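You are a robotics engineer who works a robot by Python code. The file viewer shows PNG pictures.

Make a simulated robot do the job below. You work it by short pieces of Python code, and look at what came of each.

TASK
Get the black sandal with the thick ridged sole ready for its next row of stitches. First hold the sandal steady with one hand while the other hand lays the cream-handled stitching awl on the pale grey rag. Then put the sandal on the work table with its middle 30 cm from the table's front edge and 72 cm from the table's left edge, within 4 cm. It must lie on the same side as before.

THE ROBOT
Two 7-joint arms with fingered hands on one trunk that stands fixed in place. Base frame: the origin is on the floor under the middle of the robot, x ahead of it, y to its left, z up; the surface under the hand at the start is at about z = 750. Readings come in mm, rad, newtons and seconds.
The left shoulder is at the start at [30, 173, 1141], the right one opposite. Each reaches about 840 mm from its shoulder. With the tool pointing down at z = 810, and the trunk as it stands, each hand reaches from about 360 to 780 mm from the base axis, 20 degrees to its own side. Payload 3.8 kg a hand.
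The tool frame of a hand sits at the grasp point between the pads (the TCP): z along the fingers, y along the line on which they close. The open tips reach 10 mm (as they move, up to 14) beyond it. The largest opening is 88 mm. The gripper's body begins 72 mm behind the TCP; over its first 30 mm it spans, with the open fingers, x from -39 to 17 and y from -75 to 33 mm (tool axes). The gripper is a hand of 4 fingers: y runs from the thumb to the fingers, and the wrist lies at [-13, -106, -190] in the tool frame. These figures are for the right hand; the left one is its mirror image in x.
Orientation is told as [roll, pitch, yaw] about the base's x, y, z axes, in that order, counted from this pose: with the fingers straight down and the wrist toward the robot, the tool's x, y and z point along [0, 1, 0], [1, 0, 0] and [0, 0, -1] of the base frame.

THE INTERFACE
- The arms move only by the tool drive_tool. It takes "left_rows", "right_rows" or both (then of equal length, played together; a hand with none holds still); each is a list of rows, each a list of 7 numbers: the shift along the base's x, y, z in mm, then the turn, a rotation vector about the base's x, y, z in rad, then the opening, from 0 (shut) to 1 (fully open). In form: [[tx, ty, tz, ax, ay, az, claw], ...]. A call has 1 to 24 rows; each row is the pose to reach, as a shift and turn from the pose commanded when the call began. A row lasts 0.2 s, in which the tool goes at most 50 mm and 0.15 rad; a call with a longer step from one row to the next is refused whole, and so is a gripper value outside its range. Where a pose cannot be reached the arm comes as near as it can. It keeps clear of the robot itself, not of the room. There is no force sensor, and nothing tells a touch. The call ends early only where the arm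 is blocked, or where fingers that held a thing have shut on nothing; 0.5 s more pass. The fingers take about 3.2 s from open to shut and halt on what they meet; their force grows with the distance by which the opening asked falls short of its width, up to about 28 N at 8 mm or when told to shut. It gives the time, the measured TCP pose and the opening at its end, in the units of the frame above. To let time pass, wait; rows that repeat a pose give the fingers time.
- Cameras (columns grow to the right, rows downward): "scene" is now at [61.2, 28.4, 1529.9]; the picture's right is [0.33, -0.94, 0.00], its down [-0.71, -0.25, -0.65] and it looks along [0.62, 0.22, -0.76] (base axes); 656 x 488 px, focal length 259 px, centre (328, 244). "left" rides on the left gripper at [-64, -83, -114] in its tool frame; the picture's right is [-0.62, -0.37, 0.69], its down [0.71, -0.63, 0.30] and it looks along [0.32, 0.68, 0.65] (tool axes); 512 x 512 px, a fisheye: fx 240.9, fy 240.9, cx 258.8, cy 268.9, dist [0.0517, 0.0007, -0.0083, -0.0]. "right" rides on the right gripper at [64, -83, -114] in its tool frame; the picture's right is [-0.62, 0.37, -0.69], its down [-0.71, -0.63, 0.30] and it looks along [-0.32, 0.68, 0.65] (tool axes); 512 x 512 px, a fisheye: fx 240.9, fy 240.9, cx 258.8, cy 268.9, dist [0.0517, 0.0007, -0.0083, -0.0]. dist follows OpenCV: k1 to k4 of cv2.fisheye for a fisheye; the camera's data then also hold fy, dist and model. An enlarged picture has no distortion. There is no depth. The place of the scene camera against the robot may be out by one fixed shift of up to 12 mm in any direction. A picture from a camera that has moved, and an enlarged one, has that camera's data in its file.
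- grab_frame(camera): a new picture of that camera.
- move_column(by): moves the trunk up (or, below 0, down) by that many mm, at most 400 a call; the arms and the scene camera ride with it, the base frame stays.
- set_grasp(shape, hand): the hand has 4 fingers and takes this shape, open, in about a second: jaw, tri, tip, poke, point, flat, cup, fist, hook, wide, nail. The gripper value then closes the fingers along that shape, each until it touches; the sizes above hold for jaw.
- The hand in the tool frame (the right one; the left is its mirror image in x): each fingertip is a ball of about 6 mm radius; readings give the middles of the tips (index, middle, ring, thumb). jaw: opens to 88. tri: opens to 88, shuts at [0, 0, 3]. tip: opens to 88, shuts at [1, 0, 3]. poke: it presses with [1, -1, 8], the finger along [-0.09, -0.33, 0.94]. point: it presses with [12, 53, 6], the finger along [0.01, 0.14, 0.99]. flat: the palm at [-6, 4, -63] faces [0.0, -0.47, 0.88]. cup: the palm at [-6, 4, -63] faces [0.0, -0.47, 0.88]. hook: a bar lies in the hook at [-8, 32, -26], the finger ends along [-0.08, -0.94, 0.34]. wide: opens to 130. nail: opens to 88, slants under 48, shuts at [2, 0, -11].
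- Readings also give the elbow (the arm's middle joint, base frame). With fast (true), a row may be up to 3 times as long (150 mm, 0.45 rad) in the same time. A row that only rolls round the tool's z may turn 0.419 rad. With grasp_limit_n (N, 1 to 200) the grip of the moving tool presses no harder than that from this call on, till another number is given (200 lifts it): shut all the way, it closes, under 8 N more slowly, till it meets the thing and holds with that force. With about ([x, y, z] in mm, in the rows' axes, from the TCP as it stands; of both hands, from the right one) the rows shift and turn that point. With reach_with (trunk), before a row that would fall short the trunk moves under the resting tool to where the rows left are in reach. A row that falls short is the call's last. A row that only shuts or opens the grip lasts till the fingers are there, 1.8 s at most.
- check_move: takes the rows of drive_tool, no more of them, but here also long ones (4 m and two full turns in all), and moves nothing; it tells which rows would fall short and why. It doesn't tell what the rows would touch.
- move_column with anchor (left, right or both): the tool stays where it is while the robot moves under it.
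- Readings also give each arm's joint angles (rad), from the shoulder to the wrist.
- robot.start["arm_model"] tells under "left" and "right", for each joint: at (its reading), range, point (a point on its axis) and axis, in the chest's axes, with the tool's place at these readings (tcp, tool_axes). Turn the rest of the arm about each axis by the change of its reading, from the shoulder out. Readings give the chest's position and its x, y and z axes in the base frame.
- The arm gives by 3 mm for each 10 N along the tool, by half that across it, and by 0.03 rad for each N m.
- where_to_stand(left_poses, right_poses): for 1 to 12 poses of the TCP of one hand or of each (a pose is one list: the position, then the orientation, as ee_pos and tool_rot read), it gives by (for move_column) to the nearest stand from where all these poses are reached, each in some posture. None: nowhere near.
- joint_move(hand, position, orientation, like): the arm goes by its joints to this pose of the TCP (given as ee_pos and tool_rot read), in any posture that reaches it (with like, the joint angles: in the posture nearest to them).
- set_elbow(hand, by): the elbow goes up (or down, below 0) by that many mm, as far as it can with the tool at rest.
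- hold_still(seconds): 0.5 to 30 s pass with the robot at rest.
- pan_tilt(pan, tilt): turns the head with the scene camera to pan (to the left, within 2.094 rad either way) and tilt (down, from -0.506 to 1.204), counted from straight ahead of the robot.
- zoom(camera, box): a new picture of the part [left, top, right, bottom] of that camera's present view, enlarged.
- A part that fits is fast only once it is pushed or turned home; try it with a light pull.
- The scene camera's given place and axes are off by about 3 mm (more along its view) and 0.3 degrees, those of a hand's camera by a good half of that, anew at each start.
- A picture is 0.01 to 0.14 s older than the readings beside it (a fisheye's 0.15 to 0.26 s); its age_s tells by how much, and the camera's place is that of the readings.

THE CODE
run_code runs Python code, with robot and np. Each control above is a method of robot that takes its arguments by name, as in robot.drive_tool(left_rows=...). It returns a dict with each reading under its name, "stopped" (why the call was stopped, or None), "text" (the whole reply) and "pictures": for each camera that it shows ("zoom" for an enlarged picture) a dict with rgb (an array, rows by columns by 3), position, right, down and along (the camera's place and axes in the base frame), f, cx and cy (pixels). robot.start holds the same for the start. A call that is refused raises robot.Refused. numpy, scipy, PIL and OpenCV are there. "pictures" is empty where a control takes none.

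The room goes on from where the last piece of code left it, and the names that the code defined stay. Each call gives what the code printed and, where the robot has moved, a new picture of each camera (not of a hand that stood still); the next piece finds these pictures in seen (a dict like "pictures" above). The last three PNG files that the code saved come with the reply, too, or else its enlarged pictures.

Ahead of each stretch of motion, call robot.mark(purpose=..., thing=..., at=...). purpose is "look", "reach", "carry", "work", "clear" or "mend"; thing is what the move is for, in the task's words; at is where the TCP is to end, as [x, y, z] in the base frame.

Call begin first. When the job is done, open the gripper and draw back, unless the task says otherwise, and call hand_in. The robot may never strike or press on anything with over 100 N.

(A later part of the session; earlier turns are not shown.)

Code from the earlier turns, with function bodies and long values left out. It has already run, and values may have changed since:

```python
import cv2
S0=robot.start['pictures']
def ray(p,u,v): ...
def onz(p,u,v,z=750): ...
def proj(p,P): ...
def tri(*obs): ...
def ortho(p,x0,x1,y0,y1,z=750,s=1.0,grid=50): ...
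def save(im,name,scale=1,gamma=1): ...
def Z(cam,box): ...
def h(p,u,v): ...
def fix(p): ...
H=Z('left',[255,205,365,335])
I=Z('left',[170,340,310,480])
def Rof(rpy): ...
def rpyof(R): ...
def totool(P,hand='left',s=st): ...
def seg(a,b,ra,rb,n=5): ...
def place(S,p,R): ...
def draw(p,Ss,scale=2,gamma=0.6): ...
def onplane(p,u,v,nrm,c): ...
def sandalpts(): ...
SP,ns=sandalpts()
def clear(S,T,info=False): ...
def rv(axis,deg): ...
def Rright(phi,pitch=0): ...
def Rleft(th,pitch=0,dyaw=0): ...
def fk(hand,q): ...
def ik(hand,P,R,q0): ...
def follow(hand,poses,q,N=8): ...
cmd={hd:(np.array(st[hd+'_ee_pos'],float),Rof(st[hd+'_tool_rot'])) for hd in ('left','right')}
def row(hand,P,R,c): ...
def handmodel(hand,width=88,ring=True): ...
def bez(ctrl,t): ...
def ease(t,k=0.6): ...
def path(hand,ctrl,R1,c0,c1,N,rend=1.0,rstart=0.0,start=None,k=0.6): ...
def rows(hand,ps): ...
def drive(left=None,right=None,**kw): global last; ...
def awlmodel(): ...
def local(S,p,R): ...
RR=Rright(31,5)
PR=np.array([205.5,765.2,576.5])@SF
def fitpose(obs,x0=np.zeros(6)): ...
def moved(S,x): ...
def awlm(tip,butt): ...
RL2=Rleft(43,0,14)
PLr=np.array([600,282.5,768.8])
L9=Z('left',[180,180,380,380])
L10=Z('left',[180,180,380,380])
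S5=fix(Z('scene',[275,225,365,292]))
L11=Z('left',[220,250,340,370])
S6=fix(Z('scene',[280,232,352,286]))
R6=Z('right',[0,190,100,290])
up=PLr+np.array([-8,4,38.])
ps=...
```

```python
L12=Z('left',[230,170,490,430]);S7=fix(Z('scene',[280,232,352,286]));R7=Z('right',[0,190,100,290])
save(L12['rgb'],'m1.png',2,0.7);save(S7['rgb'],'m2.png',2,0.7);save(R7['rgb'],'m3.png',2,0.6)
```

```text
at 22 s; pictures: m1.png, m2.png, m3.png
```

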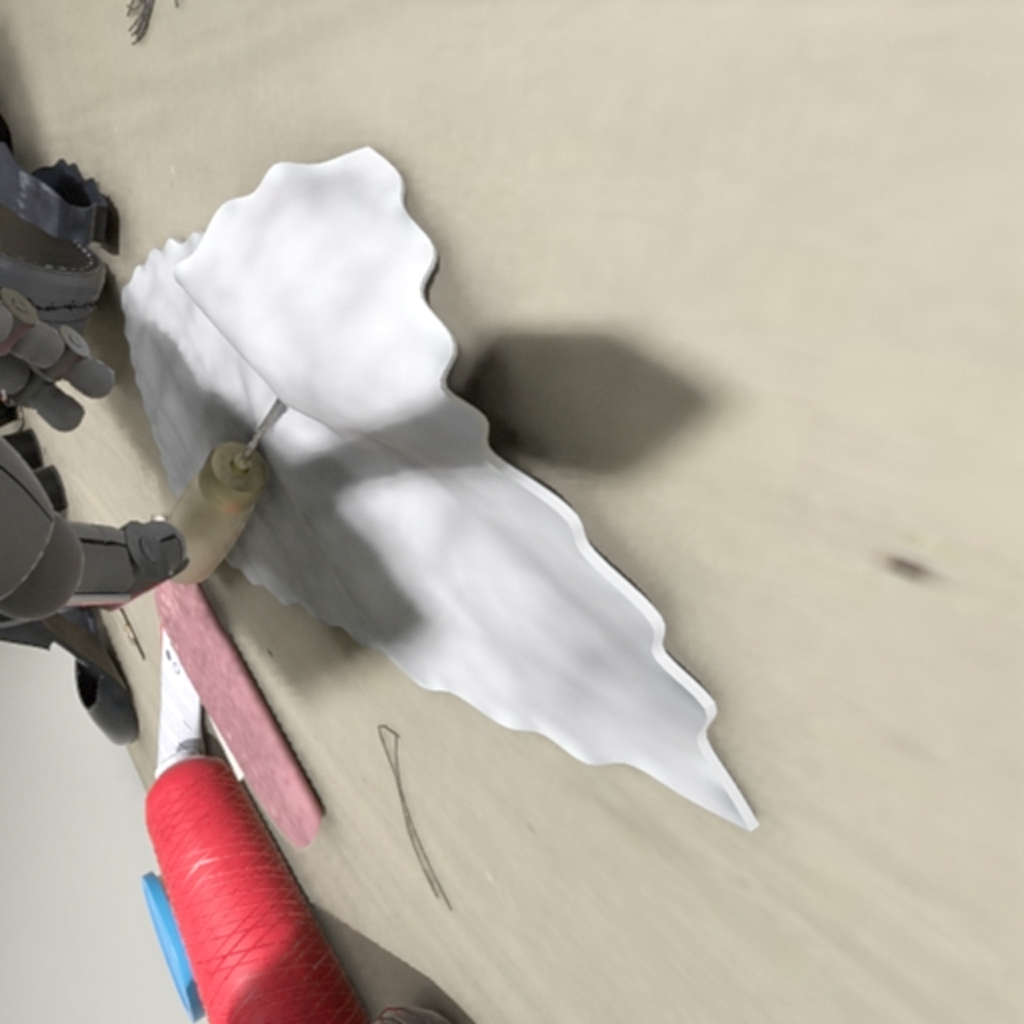

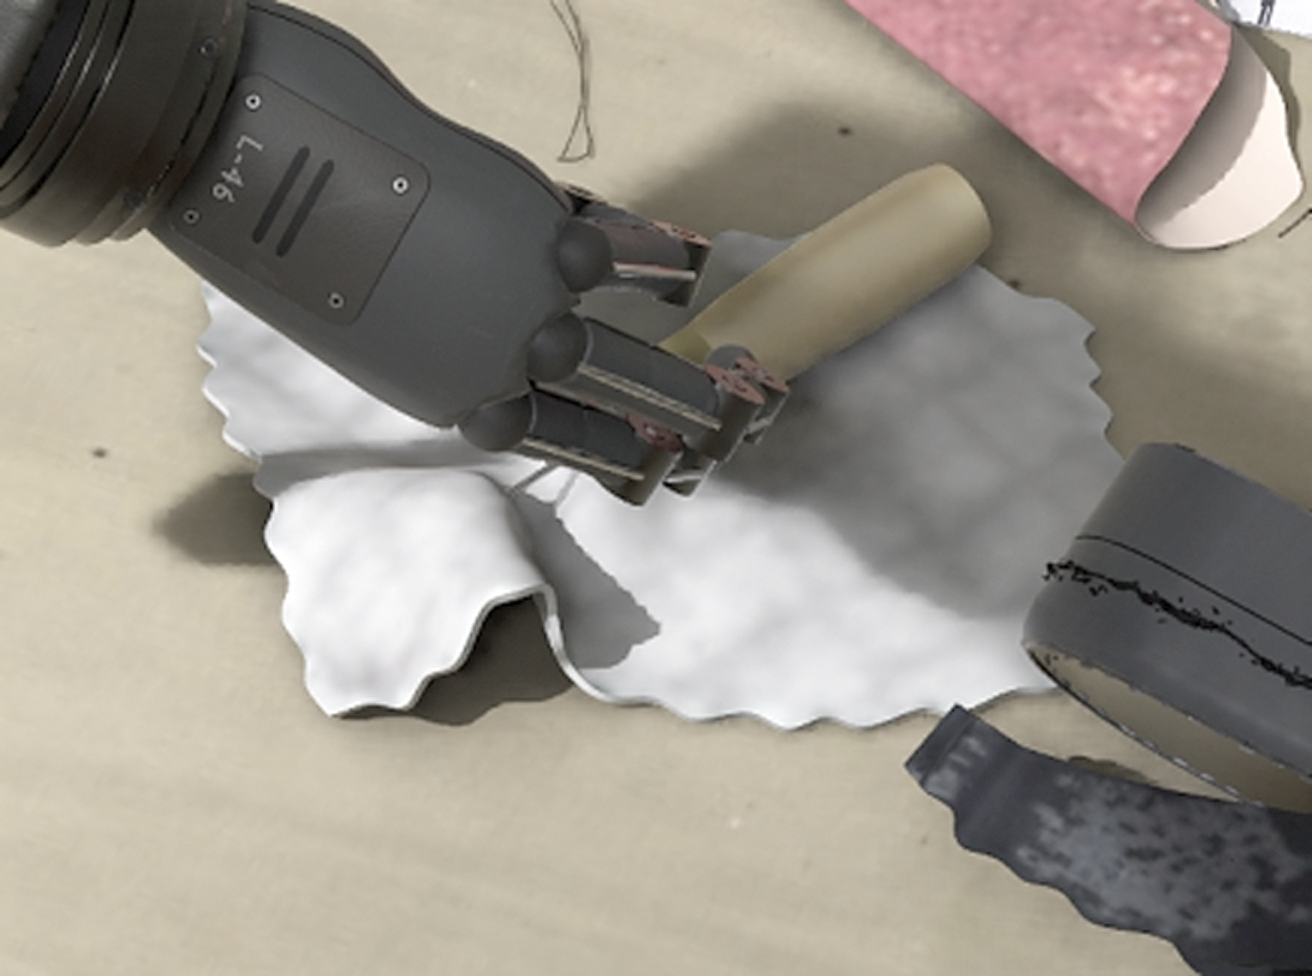

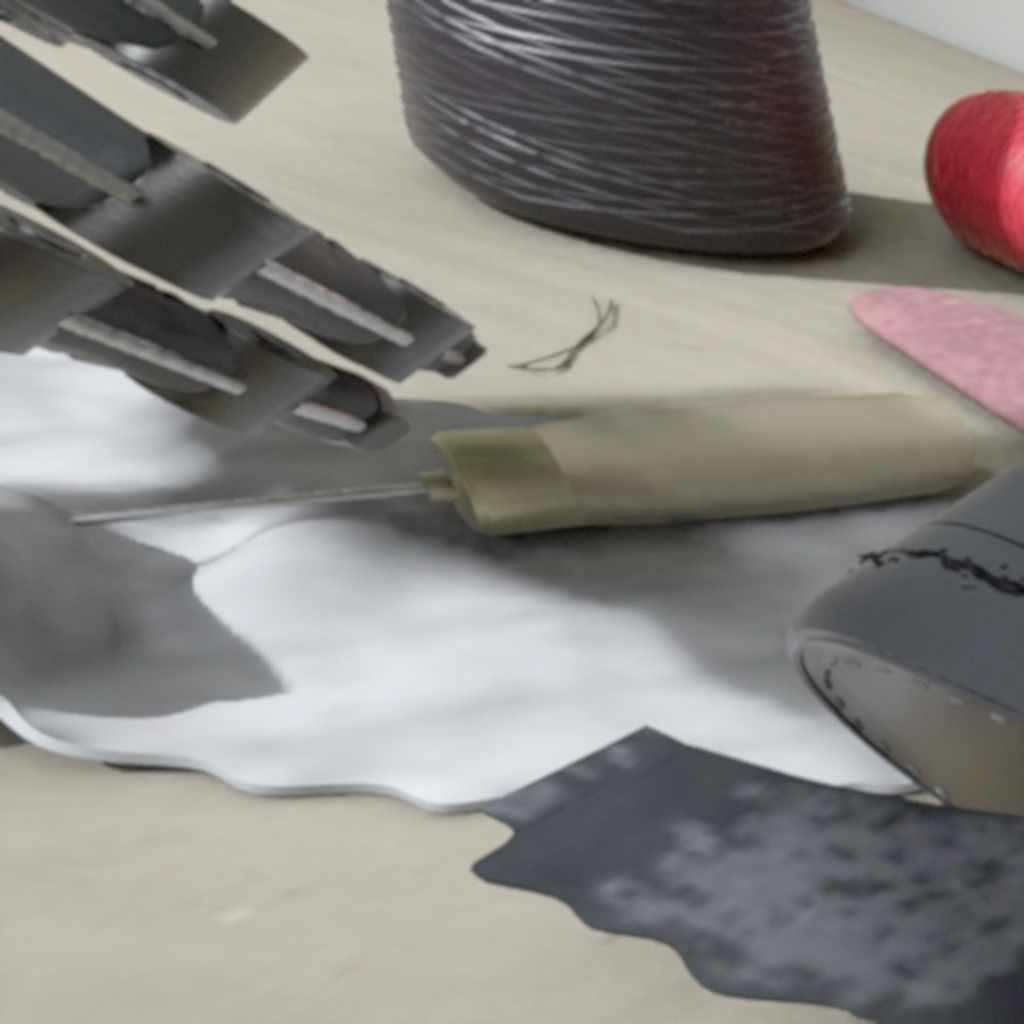

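```python
print('root',tri(h(L12,246,455),h(R7,422,488)))
print('needle end',tri(h(S7,512,491),h(R7,72,521)))
print('butt',tri(h(S7,962,207),h(R7,945,440)))
print('fold',tri(h(S7,545,590),h(L12,177,268)))
print('corner',tri(h(S7,333,714),h(L12,369,147)))
for z in (762,765): print(onz(*h(R7,945,440),z),onz(*h(S7,962,207),z))
o1=ortho(H,480,720,150,420,s=2.4,grid=20,z=752);o2=ortho(S7,480,720,150,420,s=2.4,grid=20,z=752)
save(np.hstack([o1,o2]),'m1.png',1,0.8)
R8=Z('right',[0,225,40,265]);S8=fix(Z('scene',[298,250,324,270]));save(R8['rgb'],'m2.png',1.5,0.7);save(S8['rgb'],'m3.png',1.5,0.9)
```

```text
root (array([608.6, 284.8, 763.5]), [1.3, 1.3])
needle end (array([581.1, 304.5, 762.8]), [1.0, 1.0])
butt (array([682.7, 241.1, 766.6]), [0.5, 0.5])
fold (array([548.2, 283. , 779.4]), [1.7, 1.7])
corner (array([522.9, 319.9, 754.8]), [0.9, 0.9])
[689.792 246.185 762.   ] [686.959 241.993 762.   ]
[684.755 242.92  765.   ] [684.483 241.203 765.   ]
at 22 s; pictures: m1.png, m2.png, m3.png
```

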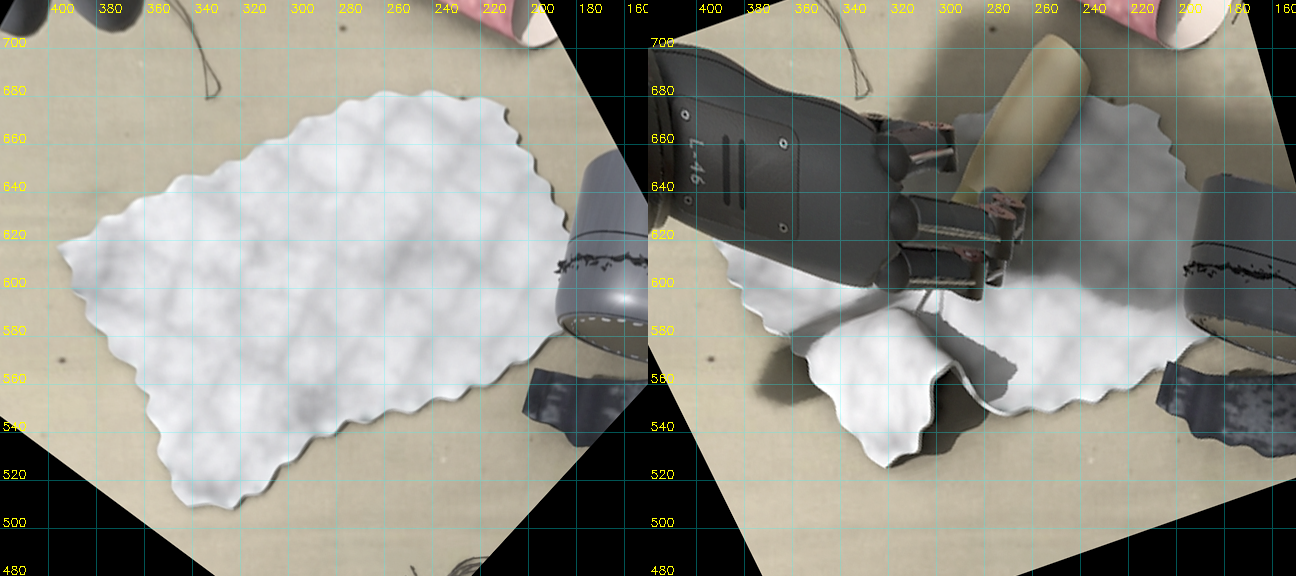

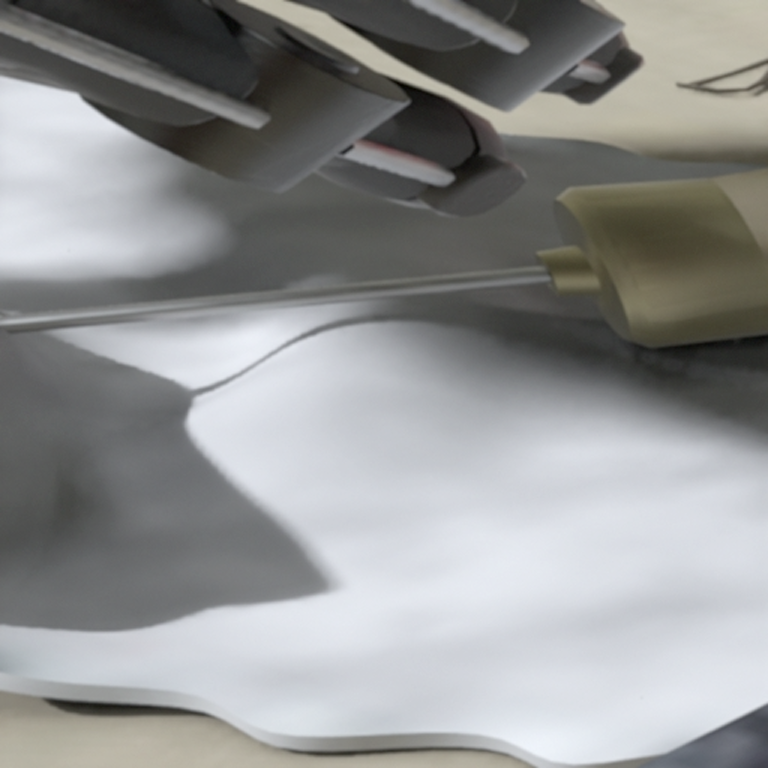

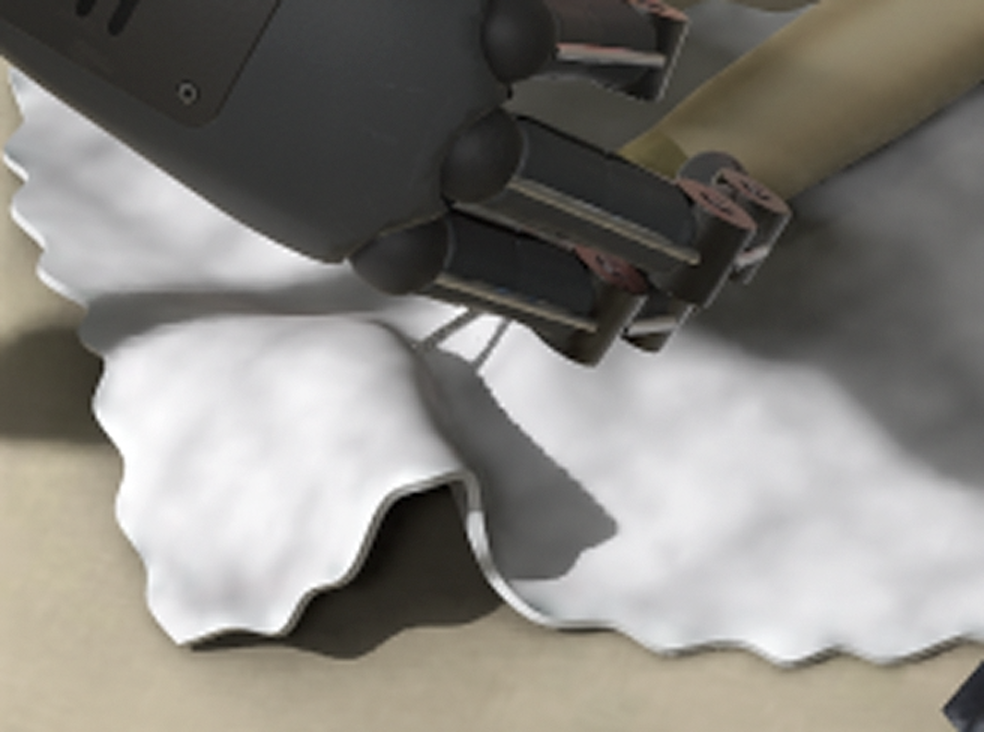

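```python
back=np.array([470,330,900.])
robot.mark(purpose='clear',thing='cream-handled stitching awl',at=[float(x) for x in back])
ps=path('left',[cmd['left'][0]+[-25,10,50],back],RL2,0.5,1.0,8)
t=robot.check_move(left_rows=rows('left',ps))['text'];print(t);assert t.startswith('every')
drive(left=ps)
print(last['right_ee_pos'],last['right_tool_rot'],last['right_gripper_width'],last['right_fingertips'])
R9=Z('right',[110,240,330,460]);S9=fix(Z('scene',[300,225,420,315]));L13=Z('left',[200,240,460,500])
save(R9['rgb'],'m1.png',2,0.45);save(S9['rgb'],'m2.png',2,0.6);save(L13['rgb'],'m3.png',2,0.6)
```

```text
every row is in reach
left fingertips at the last pose, as now bent (base frame): [[457.0, 304.0, 892.0], [466.0, 300.0, 903.0], [458.0, 341.0, 949.0], [483.0, 354.0, 899.0]]
left cmd [470. 330. 900.] [ 0.75  0.   -1.97] is [470.6, 329.7, 900.1] [0.751, -0.004, -1.967] w 87.9 tips [[-7.8, 50.6, 2.3], [7.2, 50.1, 3.8], [21.8, -6.1, -46.4], [0.0, -50.3, 1.2]] elbow [225.9, 389.5, 1276.8]
stopped None t 24.1 chest [-0.1, 0.1, 1140.7]
[533.5, 42.1, 820.5] [0.542, -0.294, -0.31] 25.6 [[4.2, 19.4, 2.4], [-9.3, 22.2, 3.1], [-23.8, 23.1, 0.1], [-0.7, -22.3, 2.4]]
at 24 s; pictures: scene, left, m1.png, m2.png, m3.png
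```

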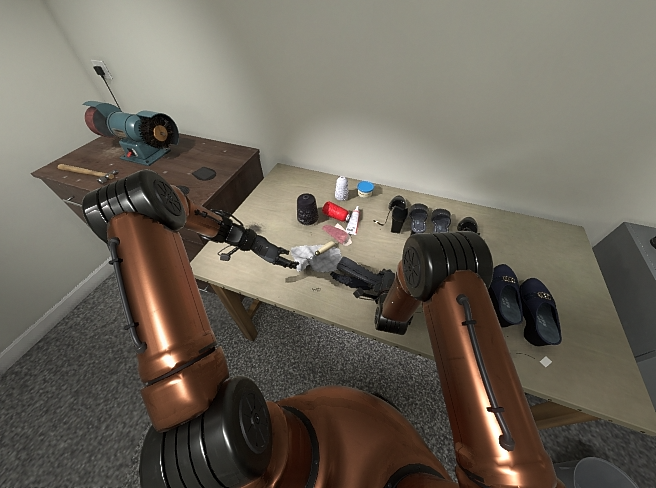

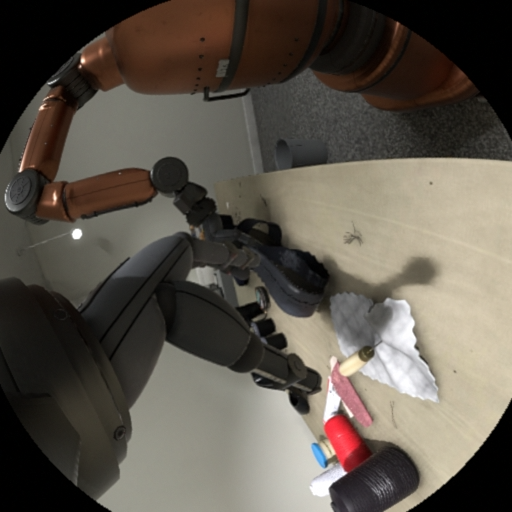

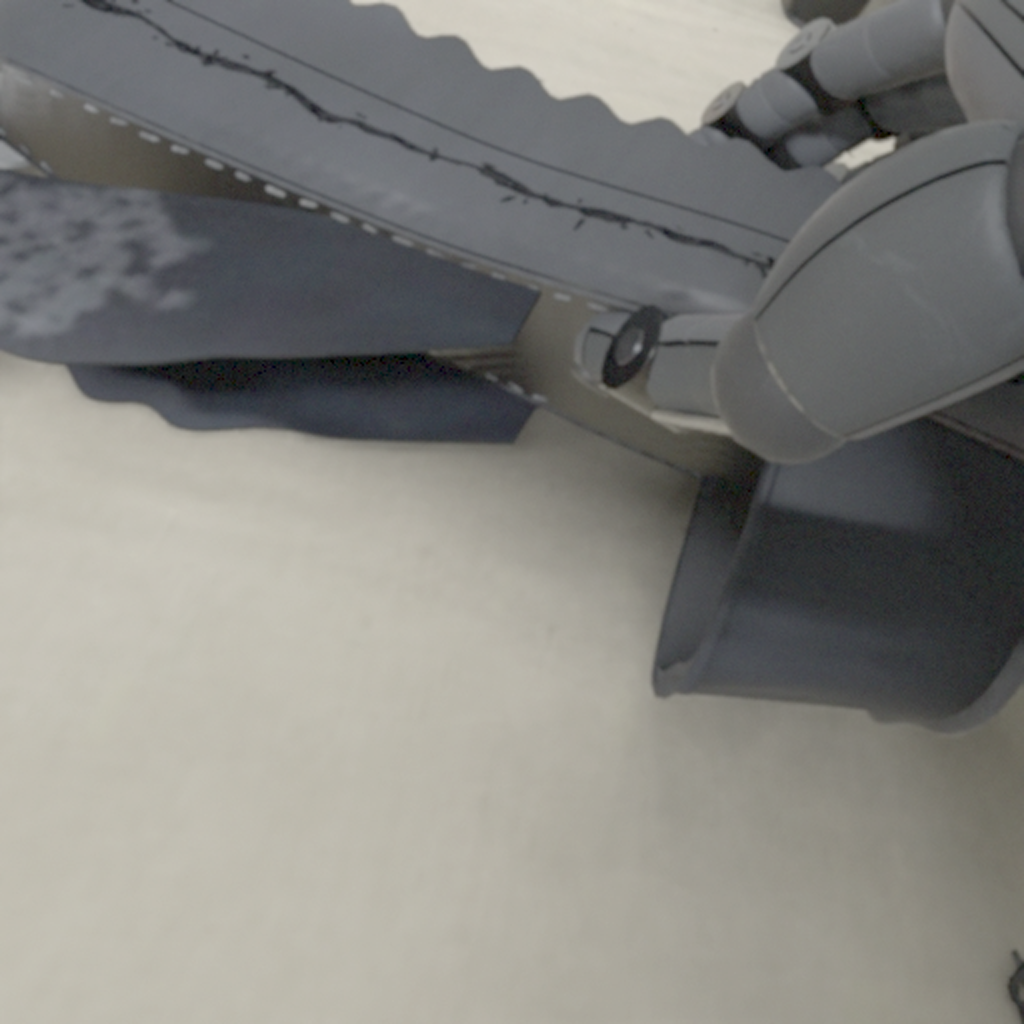

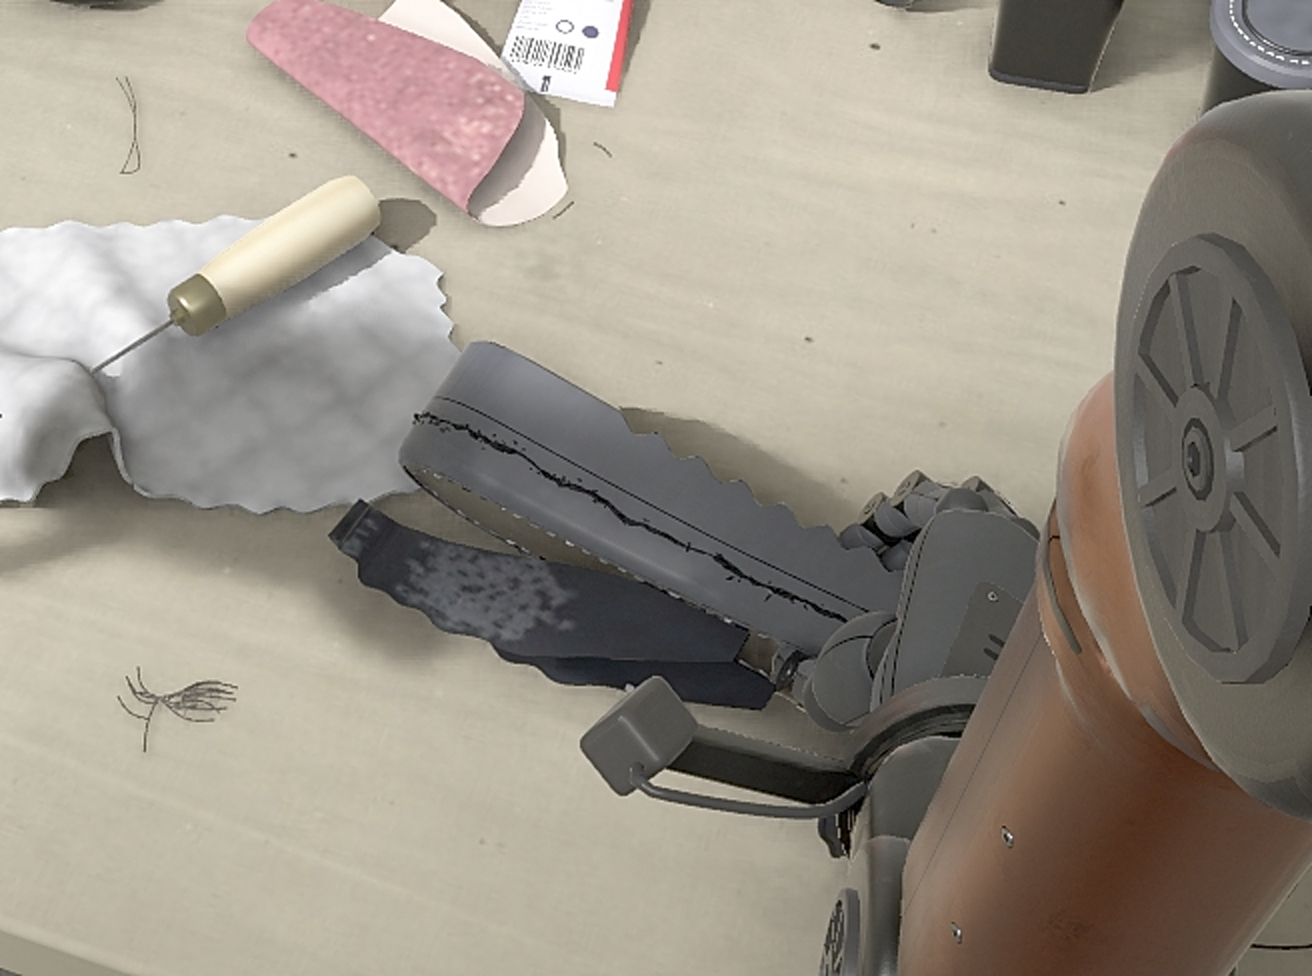

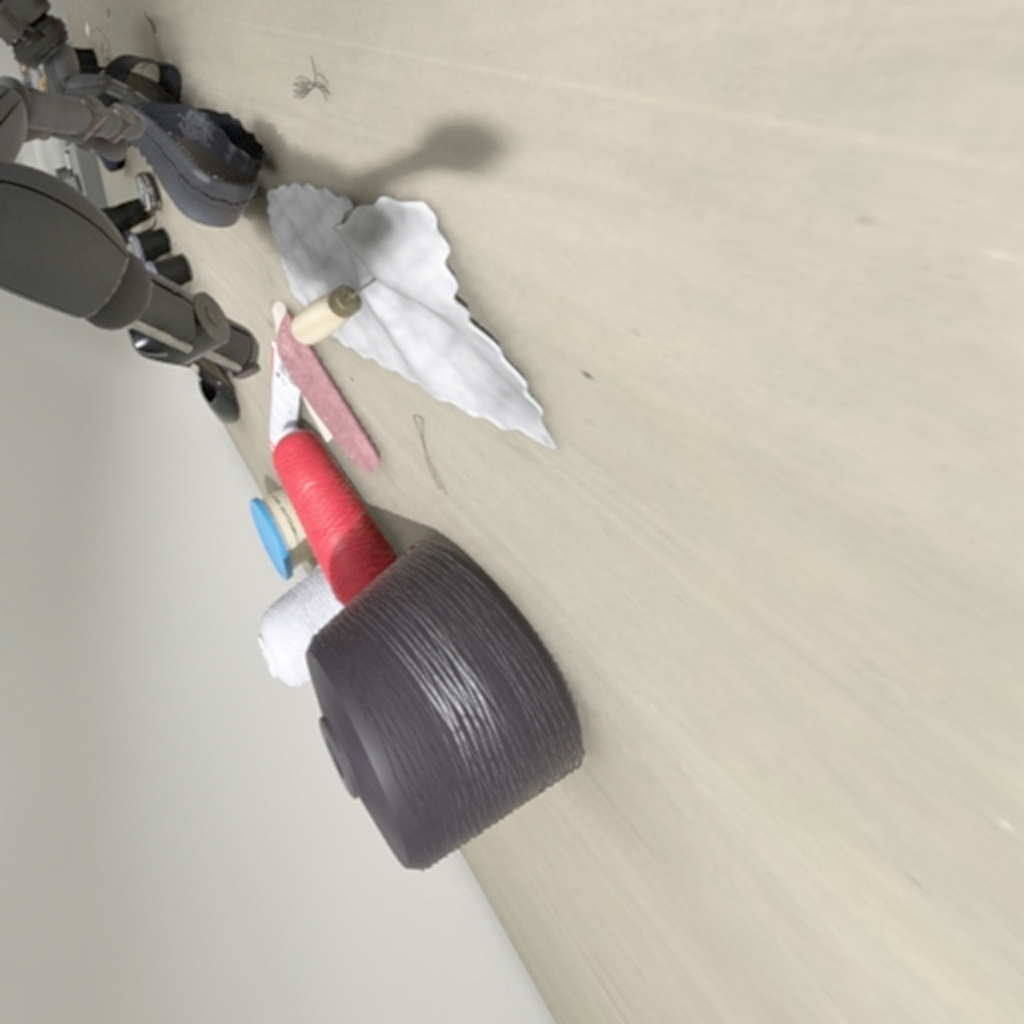

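```python
x2=fitpose([('sx',h(R9,434,154)),('sx',h(S9,688,546)),('t1',h(S9,360,501)),('t2',h(S9,329,536)),('s4',h(R9,248,54)),('s4',h(S9,563,472)),('p249',h(R9,520,67)),('p249',h(S9,739,480)),('p234',h(R9,588,94)),('p234',h(S9,781,503)),('lc',h(R9,515,441)),('lc',h(S9,763,708))])
E1=fix(Z('scene',[300,290,400,365]));E2=fix(Z('scene',[230,155,300,215]))
save(ortho(E1,360,420,-20,160,s=6,grid=10),'m1.png');save(ortho(I,370,560,640,760,s=5,grid=10),'m2.png')
SH=np.array([151,-62,0.])
im=ortho(S0['right'],550,900,-300,300,s=2,grid=50)
for P in SP[::3,:3]+SH: cv2.circle(im,(int((300-P[1])*2),int((900-P[0])*2)),1,(255,0,0),-1)
for P in place(handmodel('right',60),PR+SH,RR)[:40]: cv2.circle(im,(int((300-P[1])*2),int((900-P[0])*2)),int(P[3]*2),(0,255,0),1)
save(im,'m3.png')
```

```text
shift [-1.8 -0.2  2.6] rot deg about a,nh,z [ 1.6 -1.1 -1.9] res [2.2 0.6 0.4 1.  2.5 5.5 1.3 0.8 1.1 1.1 1.  1.7]
at 24 s; pictures: m1.png, m2.png, m3.png
```

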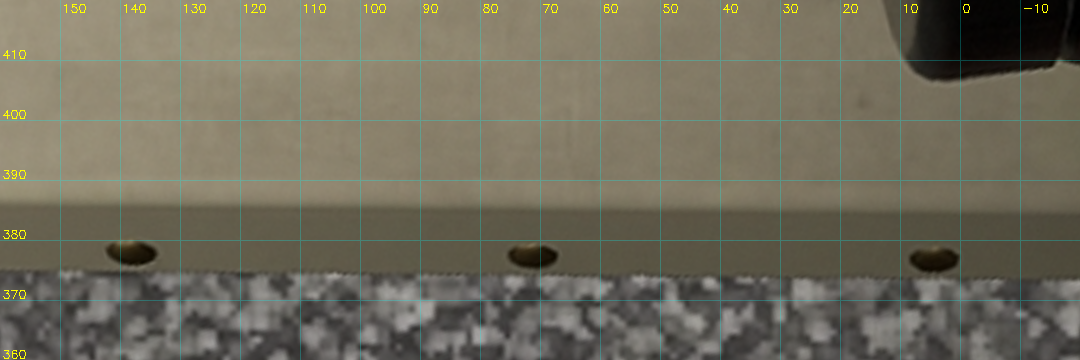

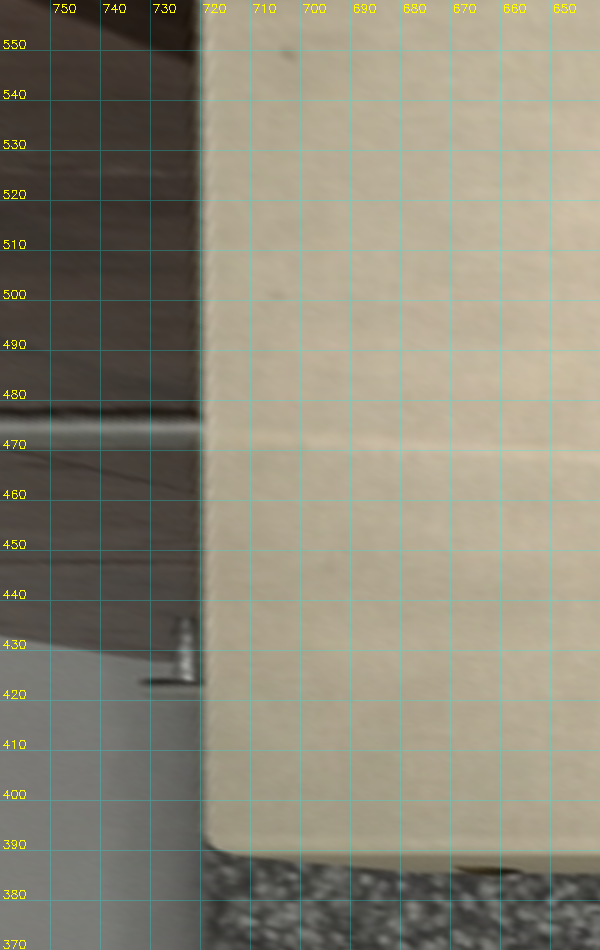

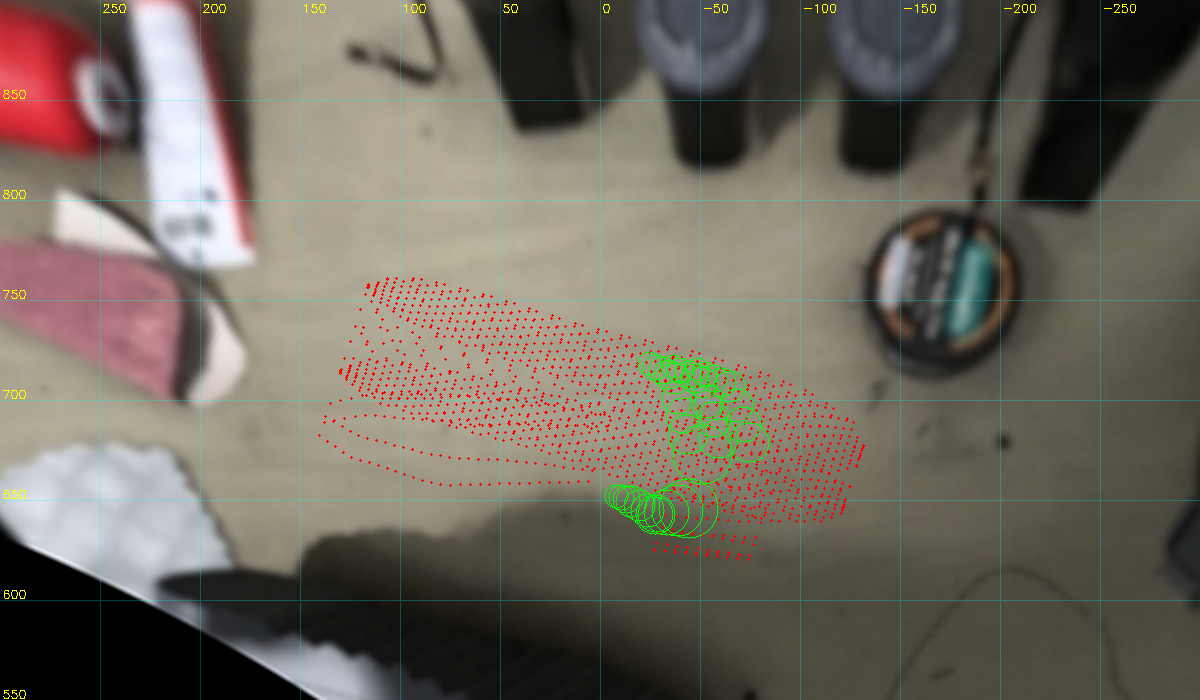

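```python
SH=np.array([150,-62,0.]);PF=PR+SH
robot.mark(purpose='carry',thing='black sandal with the thick ridged sole',at=[float(x) for x in PF])
ps=path('right',[PR+[0,0,35],PR+[30,-30,36],PF+[-5,0,42],PF+[0,0,14]],RR,0,0,13,k=0.8)
print(np.array([c[0] for c in ps]).round(0))
t=robot.check_move(right_rows=rows('right',ps+[(PF,RR,0)]))['text'];print(t);assert t.startswith('every')
drive(right=ps,grasp_limit_n=200)
R10=Z('right',[110,240,330,460]);S10=fix(Z('scene',[310,215,430,305]));L14=Z('left',[260,280,350,370])
save(R10['rgb'],'m1.png',2,0.45);save(S10['rgb'],'m2.png',2,0.6);save(L14['rgb'],'m3.png',2,0.6)
```

```text
[[533.  42. 826.]
 [536.  40. 836.]
 [544.  34. 844.]
 [558.  27. 850.]
 [574.  19. 853.]
 [592.  11. 855.]
 [610.   4. 855.]
 [628.  -3. 855.]
 [646.  -9. 853.]
 [661. -14. 850.]
 [673. -17. 846.]
 [681. -19. 840.]
 [683. -20. 835.]]
every row is in reach
right fingertips at the last pose, as now bent (base frame): [[704.0, -22.0, 826.0], [704.0, -33.0, 820.0], [702.0, -47.0, 816.0], [665.0, -14.0, 812.0]]
right cmd [682.9 -19.7 835.2] [ 0.541 -0.297 -0.315] is [684.1, -20.6, 833.9] [0.538, -0.289, -0.31] w 25.5 tips [[4.2, 19.4, 2.4], [-9.3, 22.2, 3.1], [-23.8, 23.1, 0.1], [0.1, -22.4, 1.7]] elbow [343.8, -113.8, 1201.2]
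stopped None t 27.4 chest [0.3, 0.1, 1140.7]
at 27 s; pictures: scene, right, m1.png, m2.png, m3.png
```

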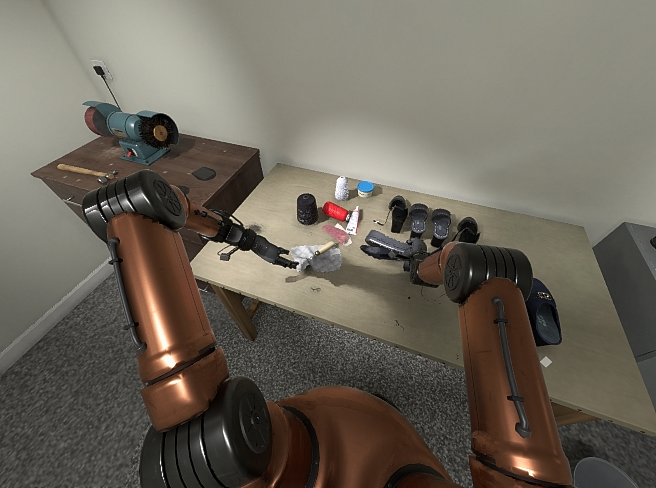

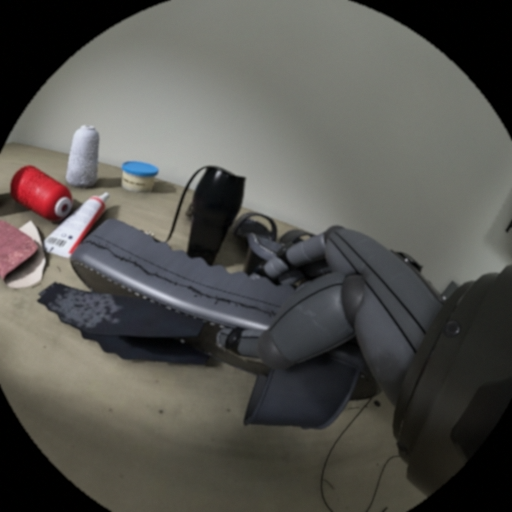

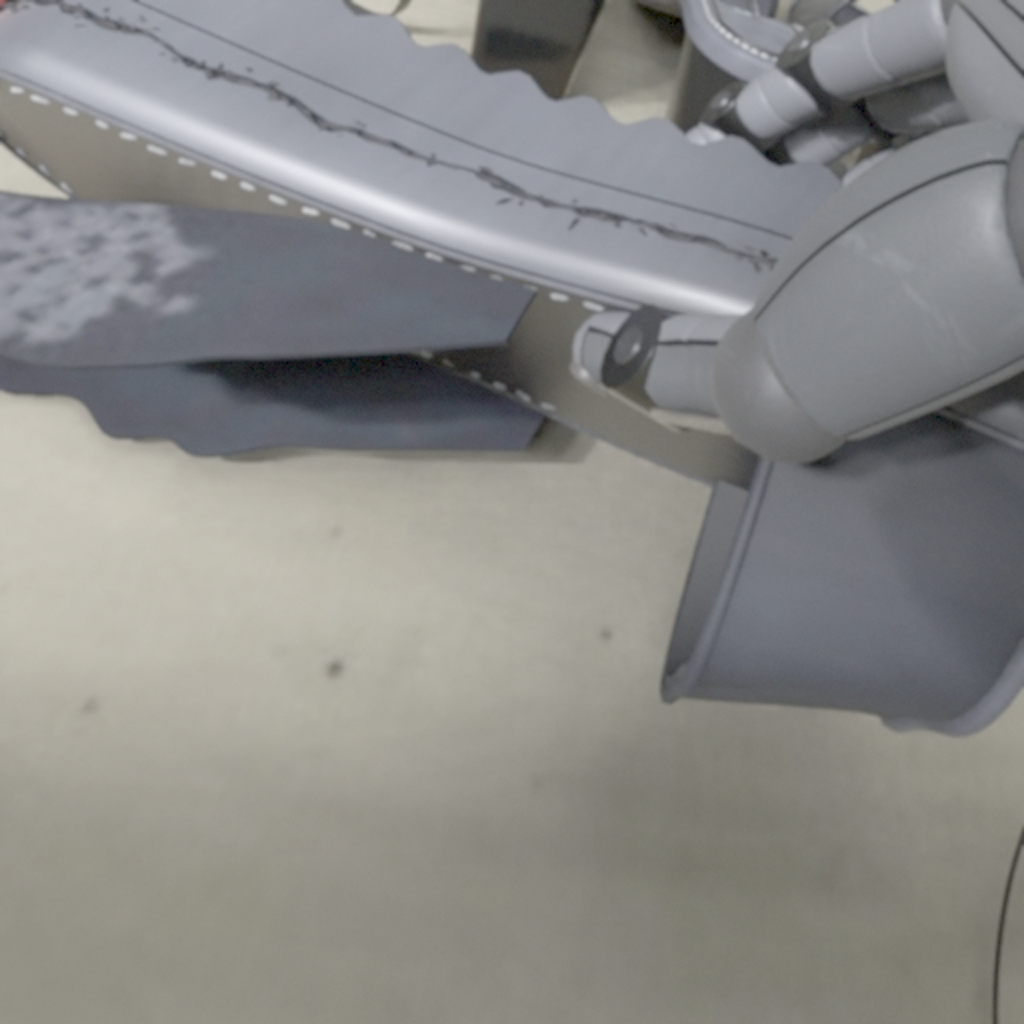

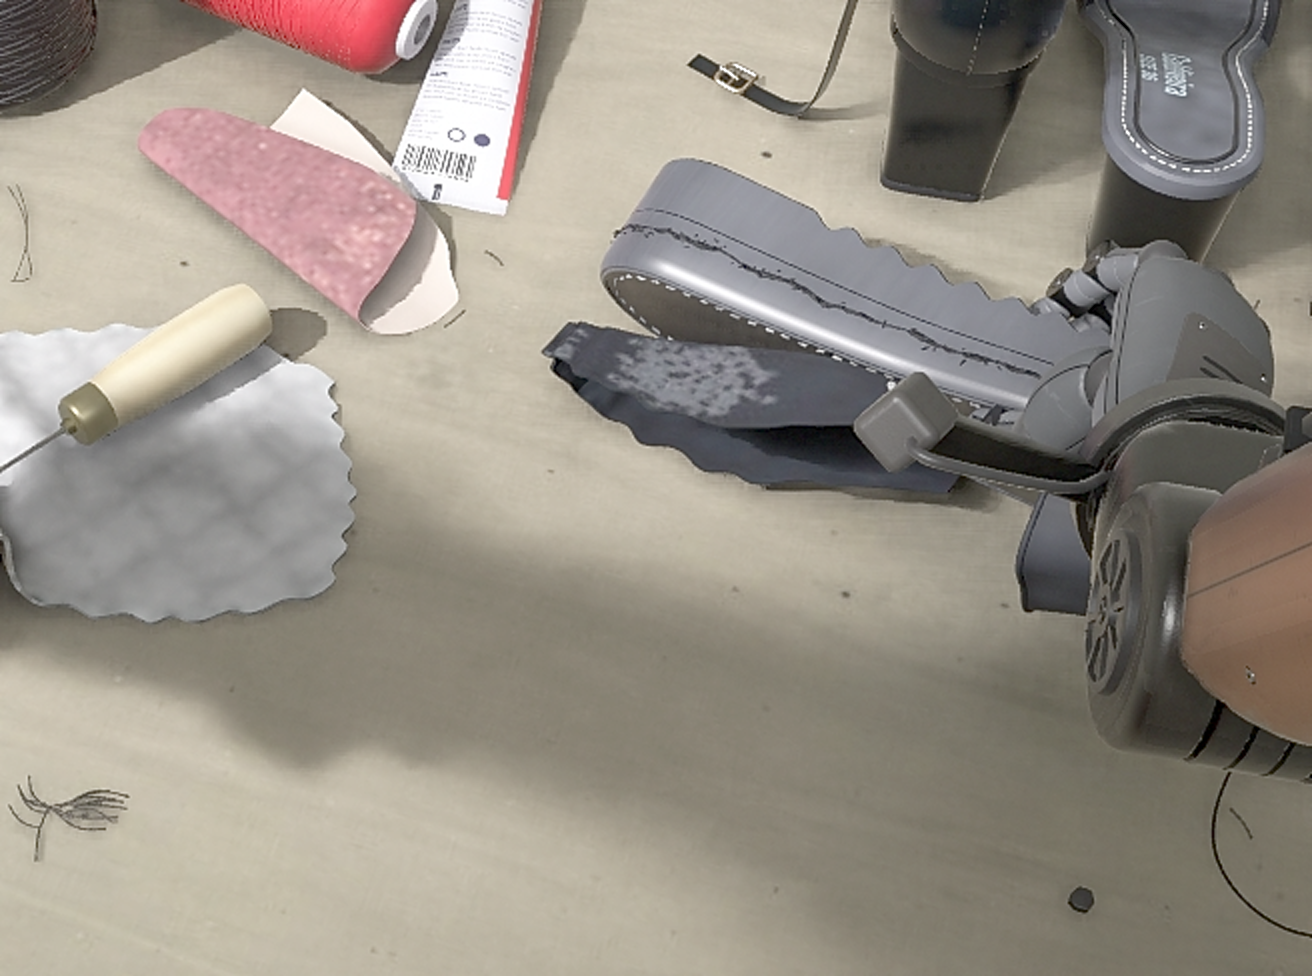

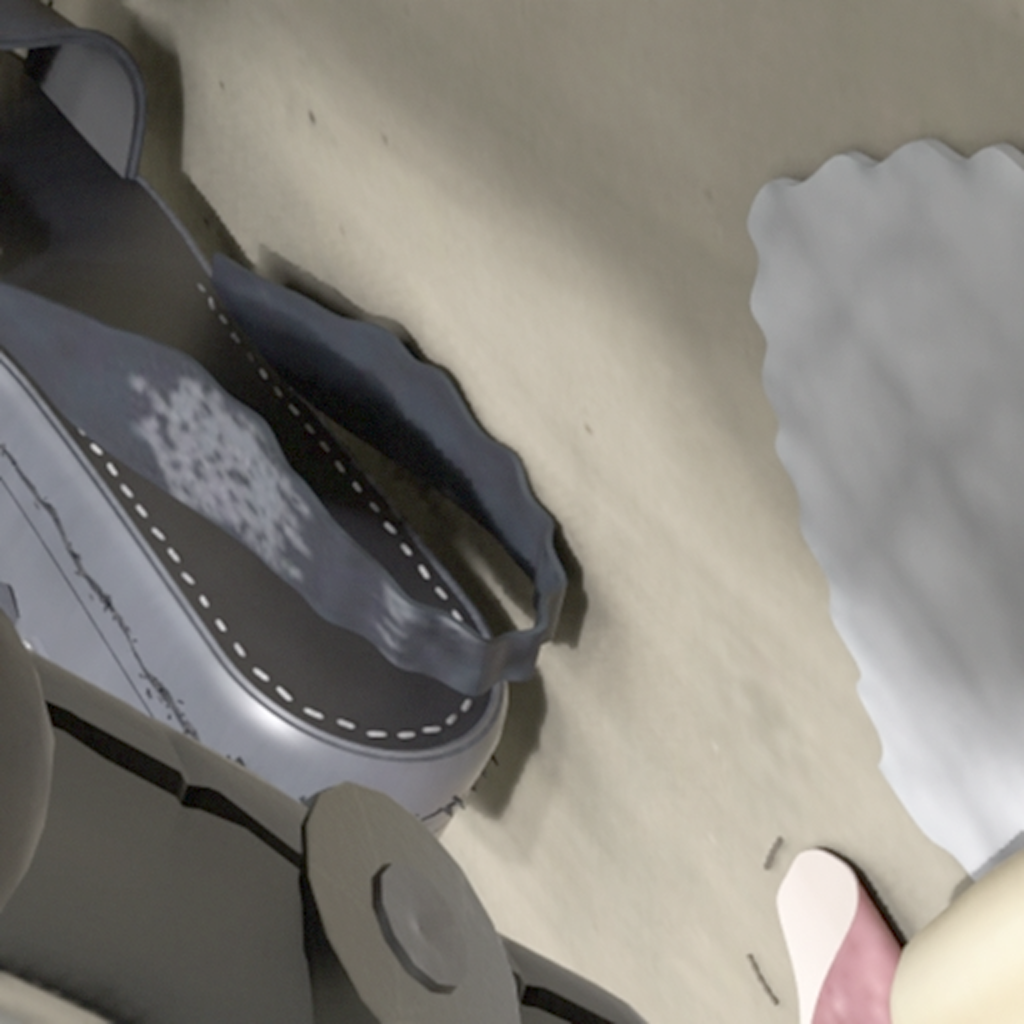

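```python
x3=fitpose([('sx',h(R10,431,159)),('sx',h(S10,886,325)),('t1',h(S10,570,323)),('t2',h(S10,542,353)),('s4',h(R10,250,66)),('p249',h(R10,519,71)),('p249',h(S10,930,264)),('p234',h(R10,586,96)),('p234',h(S10,971,281)),('lc',h(R10,526,449)),('lc',h(S10,949,492))],np.r_[SH,0,0,0])
robot.mark(purpose='carry',thing='black sandal with the thick ridged sole',at=[float(x) for x in PF])
drive(right=path('right',[PF],RR,0,0,4))
R11=Z('right',[110,240,330,460]);S11=fix(Z('scene',[310,215,430,305]));L15=Z('left',[260,280,350,370])
save(R11['rgb'],'m1.png',2,0.45);save(S11['rgb'],'m2.png',2,0.6);save(L15['rgb'],'m3.png',2,0.6)
```

```text
shift [148.  -64.4  14.9] rot deg about a,nh,z [ 2.2 -4.6 -1.4] res [0.5 1.1 2.7 2.5 2.4 1.5 0.2 0.3 1.3 1.9 2.4]
right cmd [682.9 -19.7 821.2] [ 0.541 -0.297 -0.315] is [684.9, -20.1, 821.4] [0.539, -0.291, -0.311] w 25.5 tips [[4.2, 19.4, 2.4], [-9.3, 22.2, 3.1], [-23.8, 23.1, 0.1], [0.1, -22.4, 1.7]] elbow [340.1, -113.5, 1186.5]
stopped None t 28.6 chest [0.2, 0.1, 1140.7]
at 29 s; pictures: scene, right, m1.png, m2.png, m3.png
```

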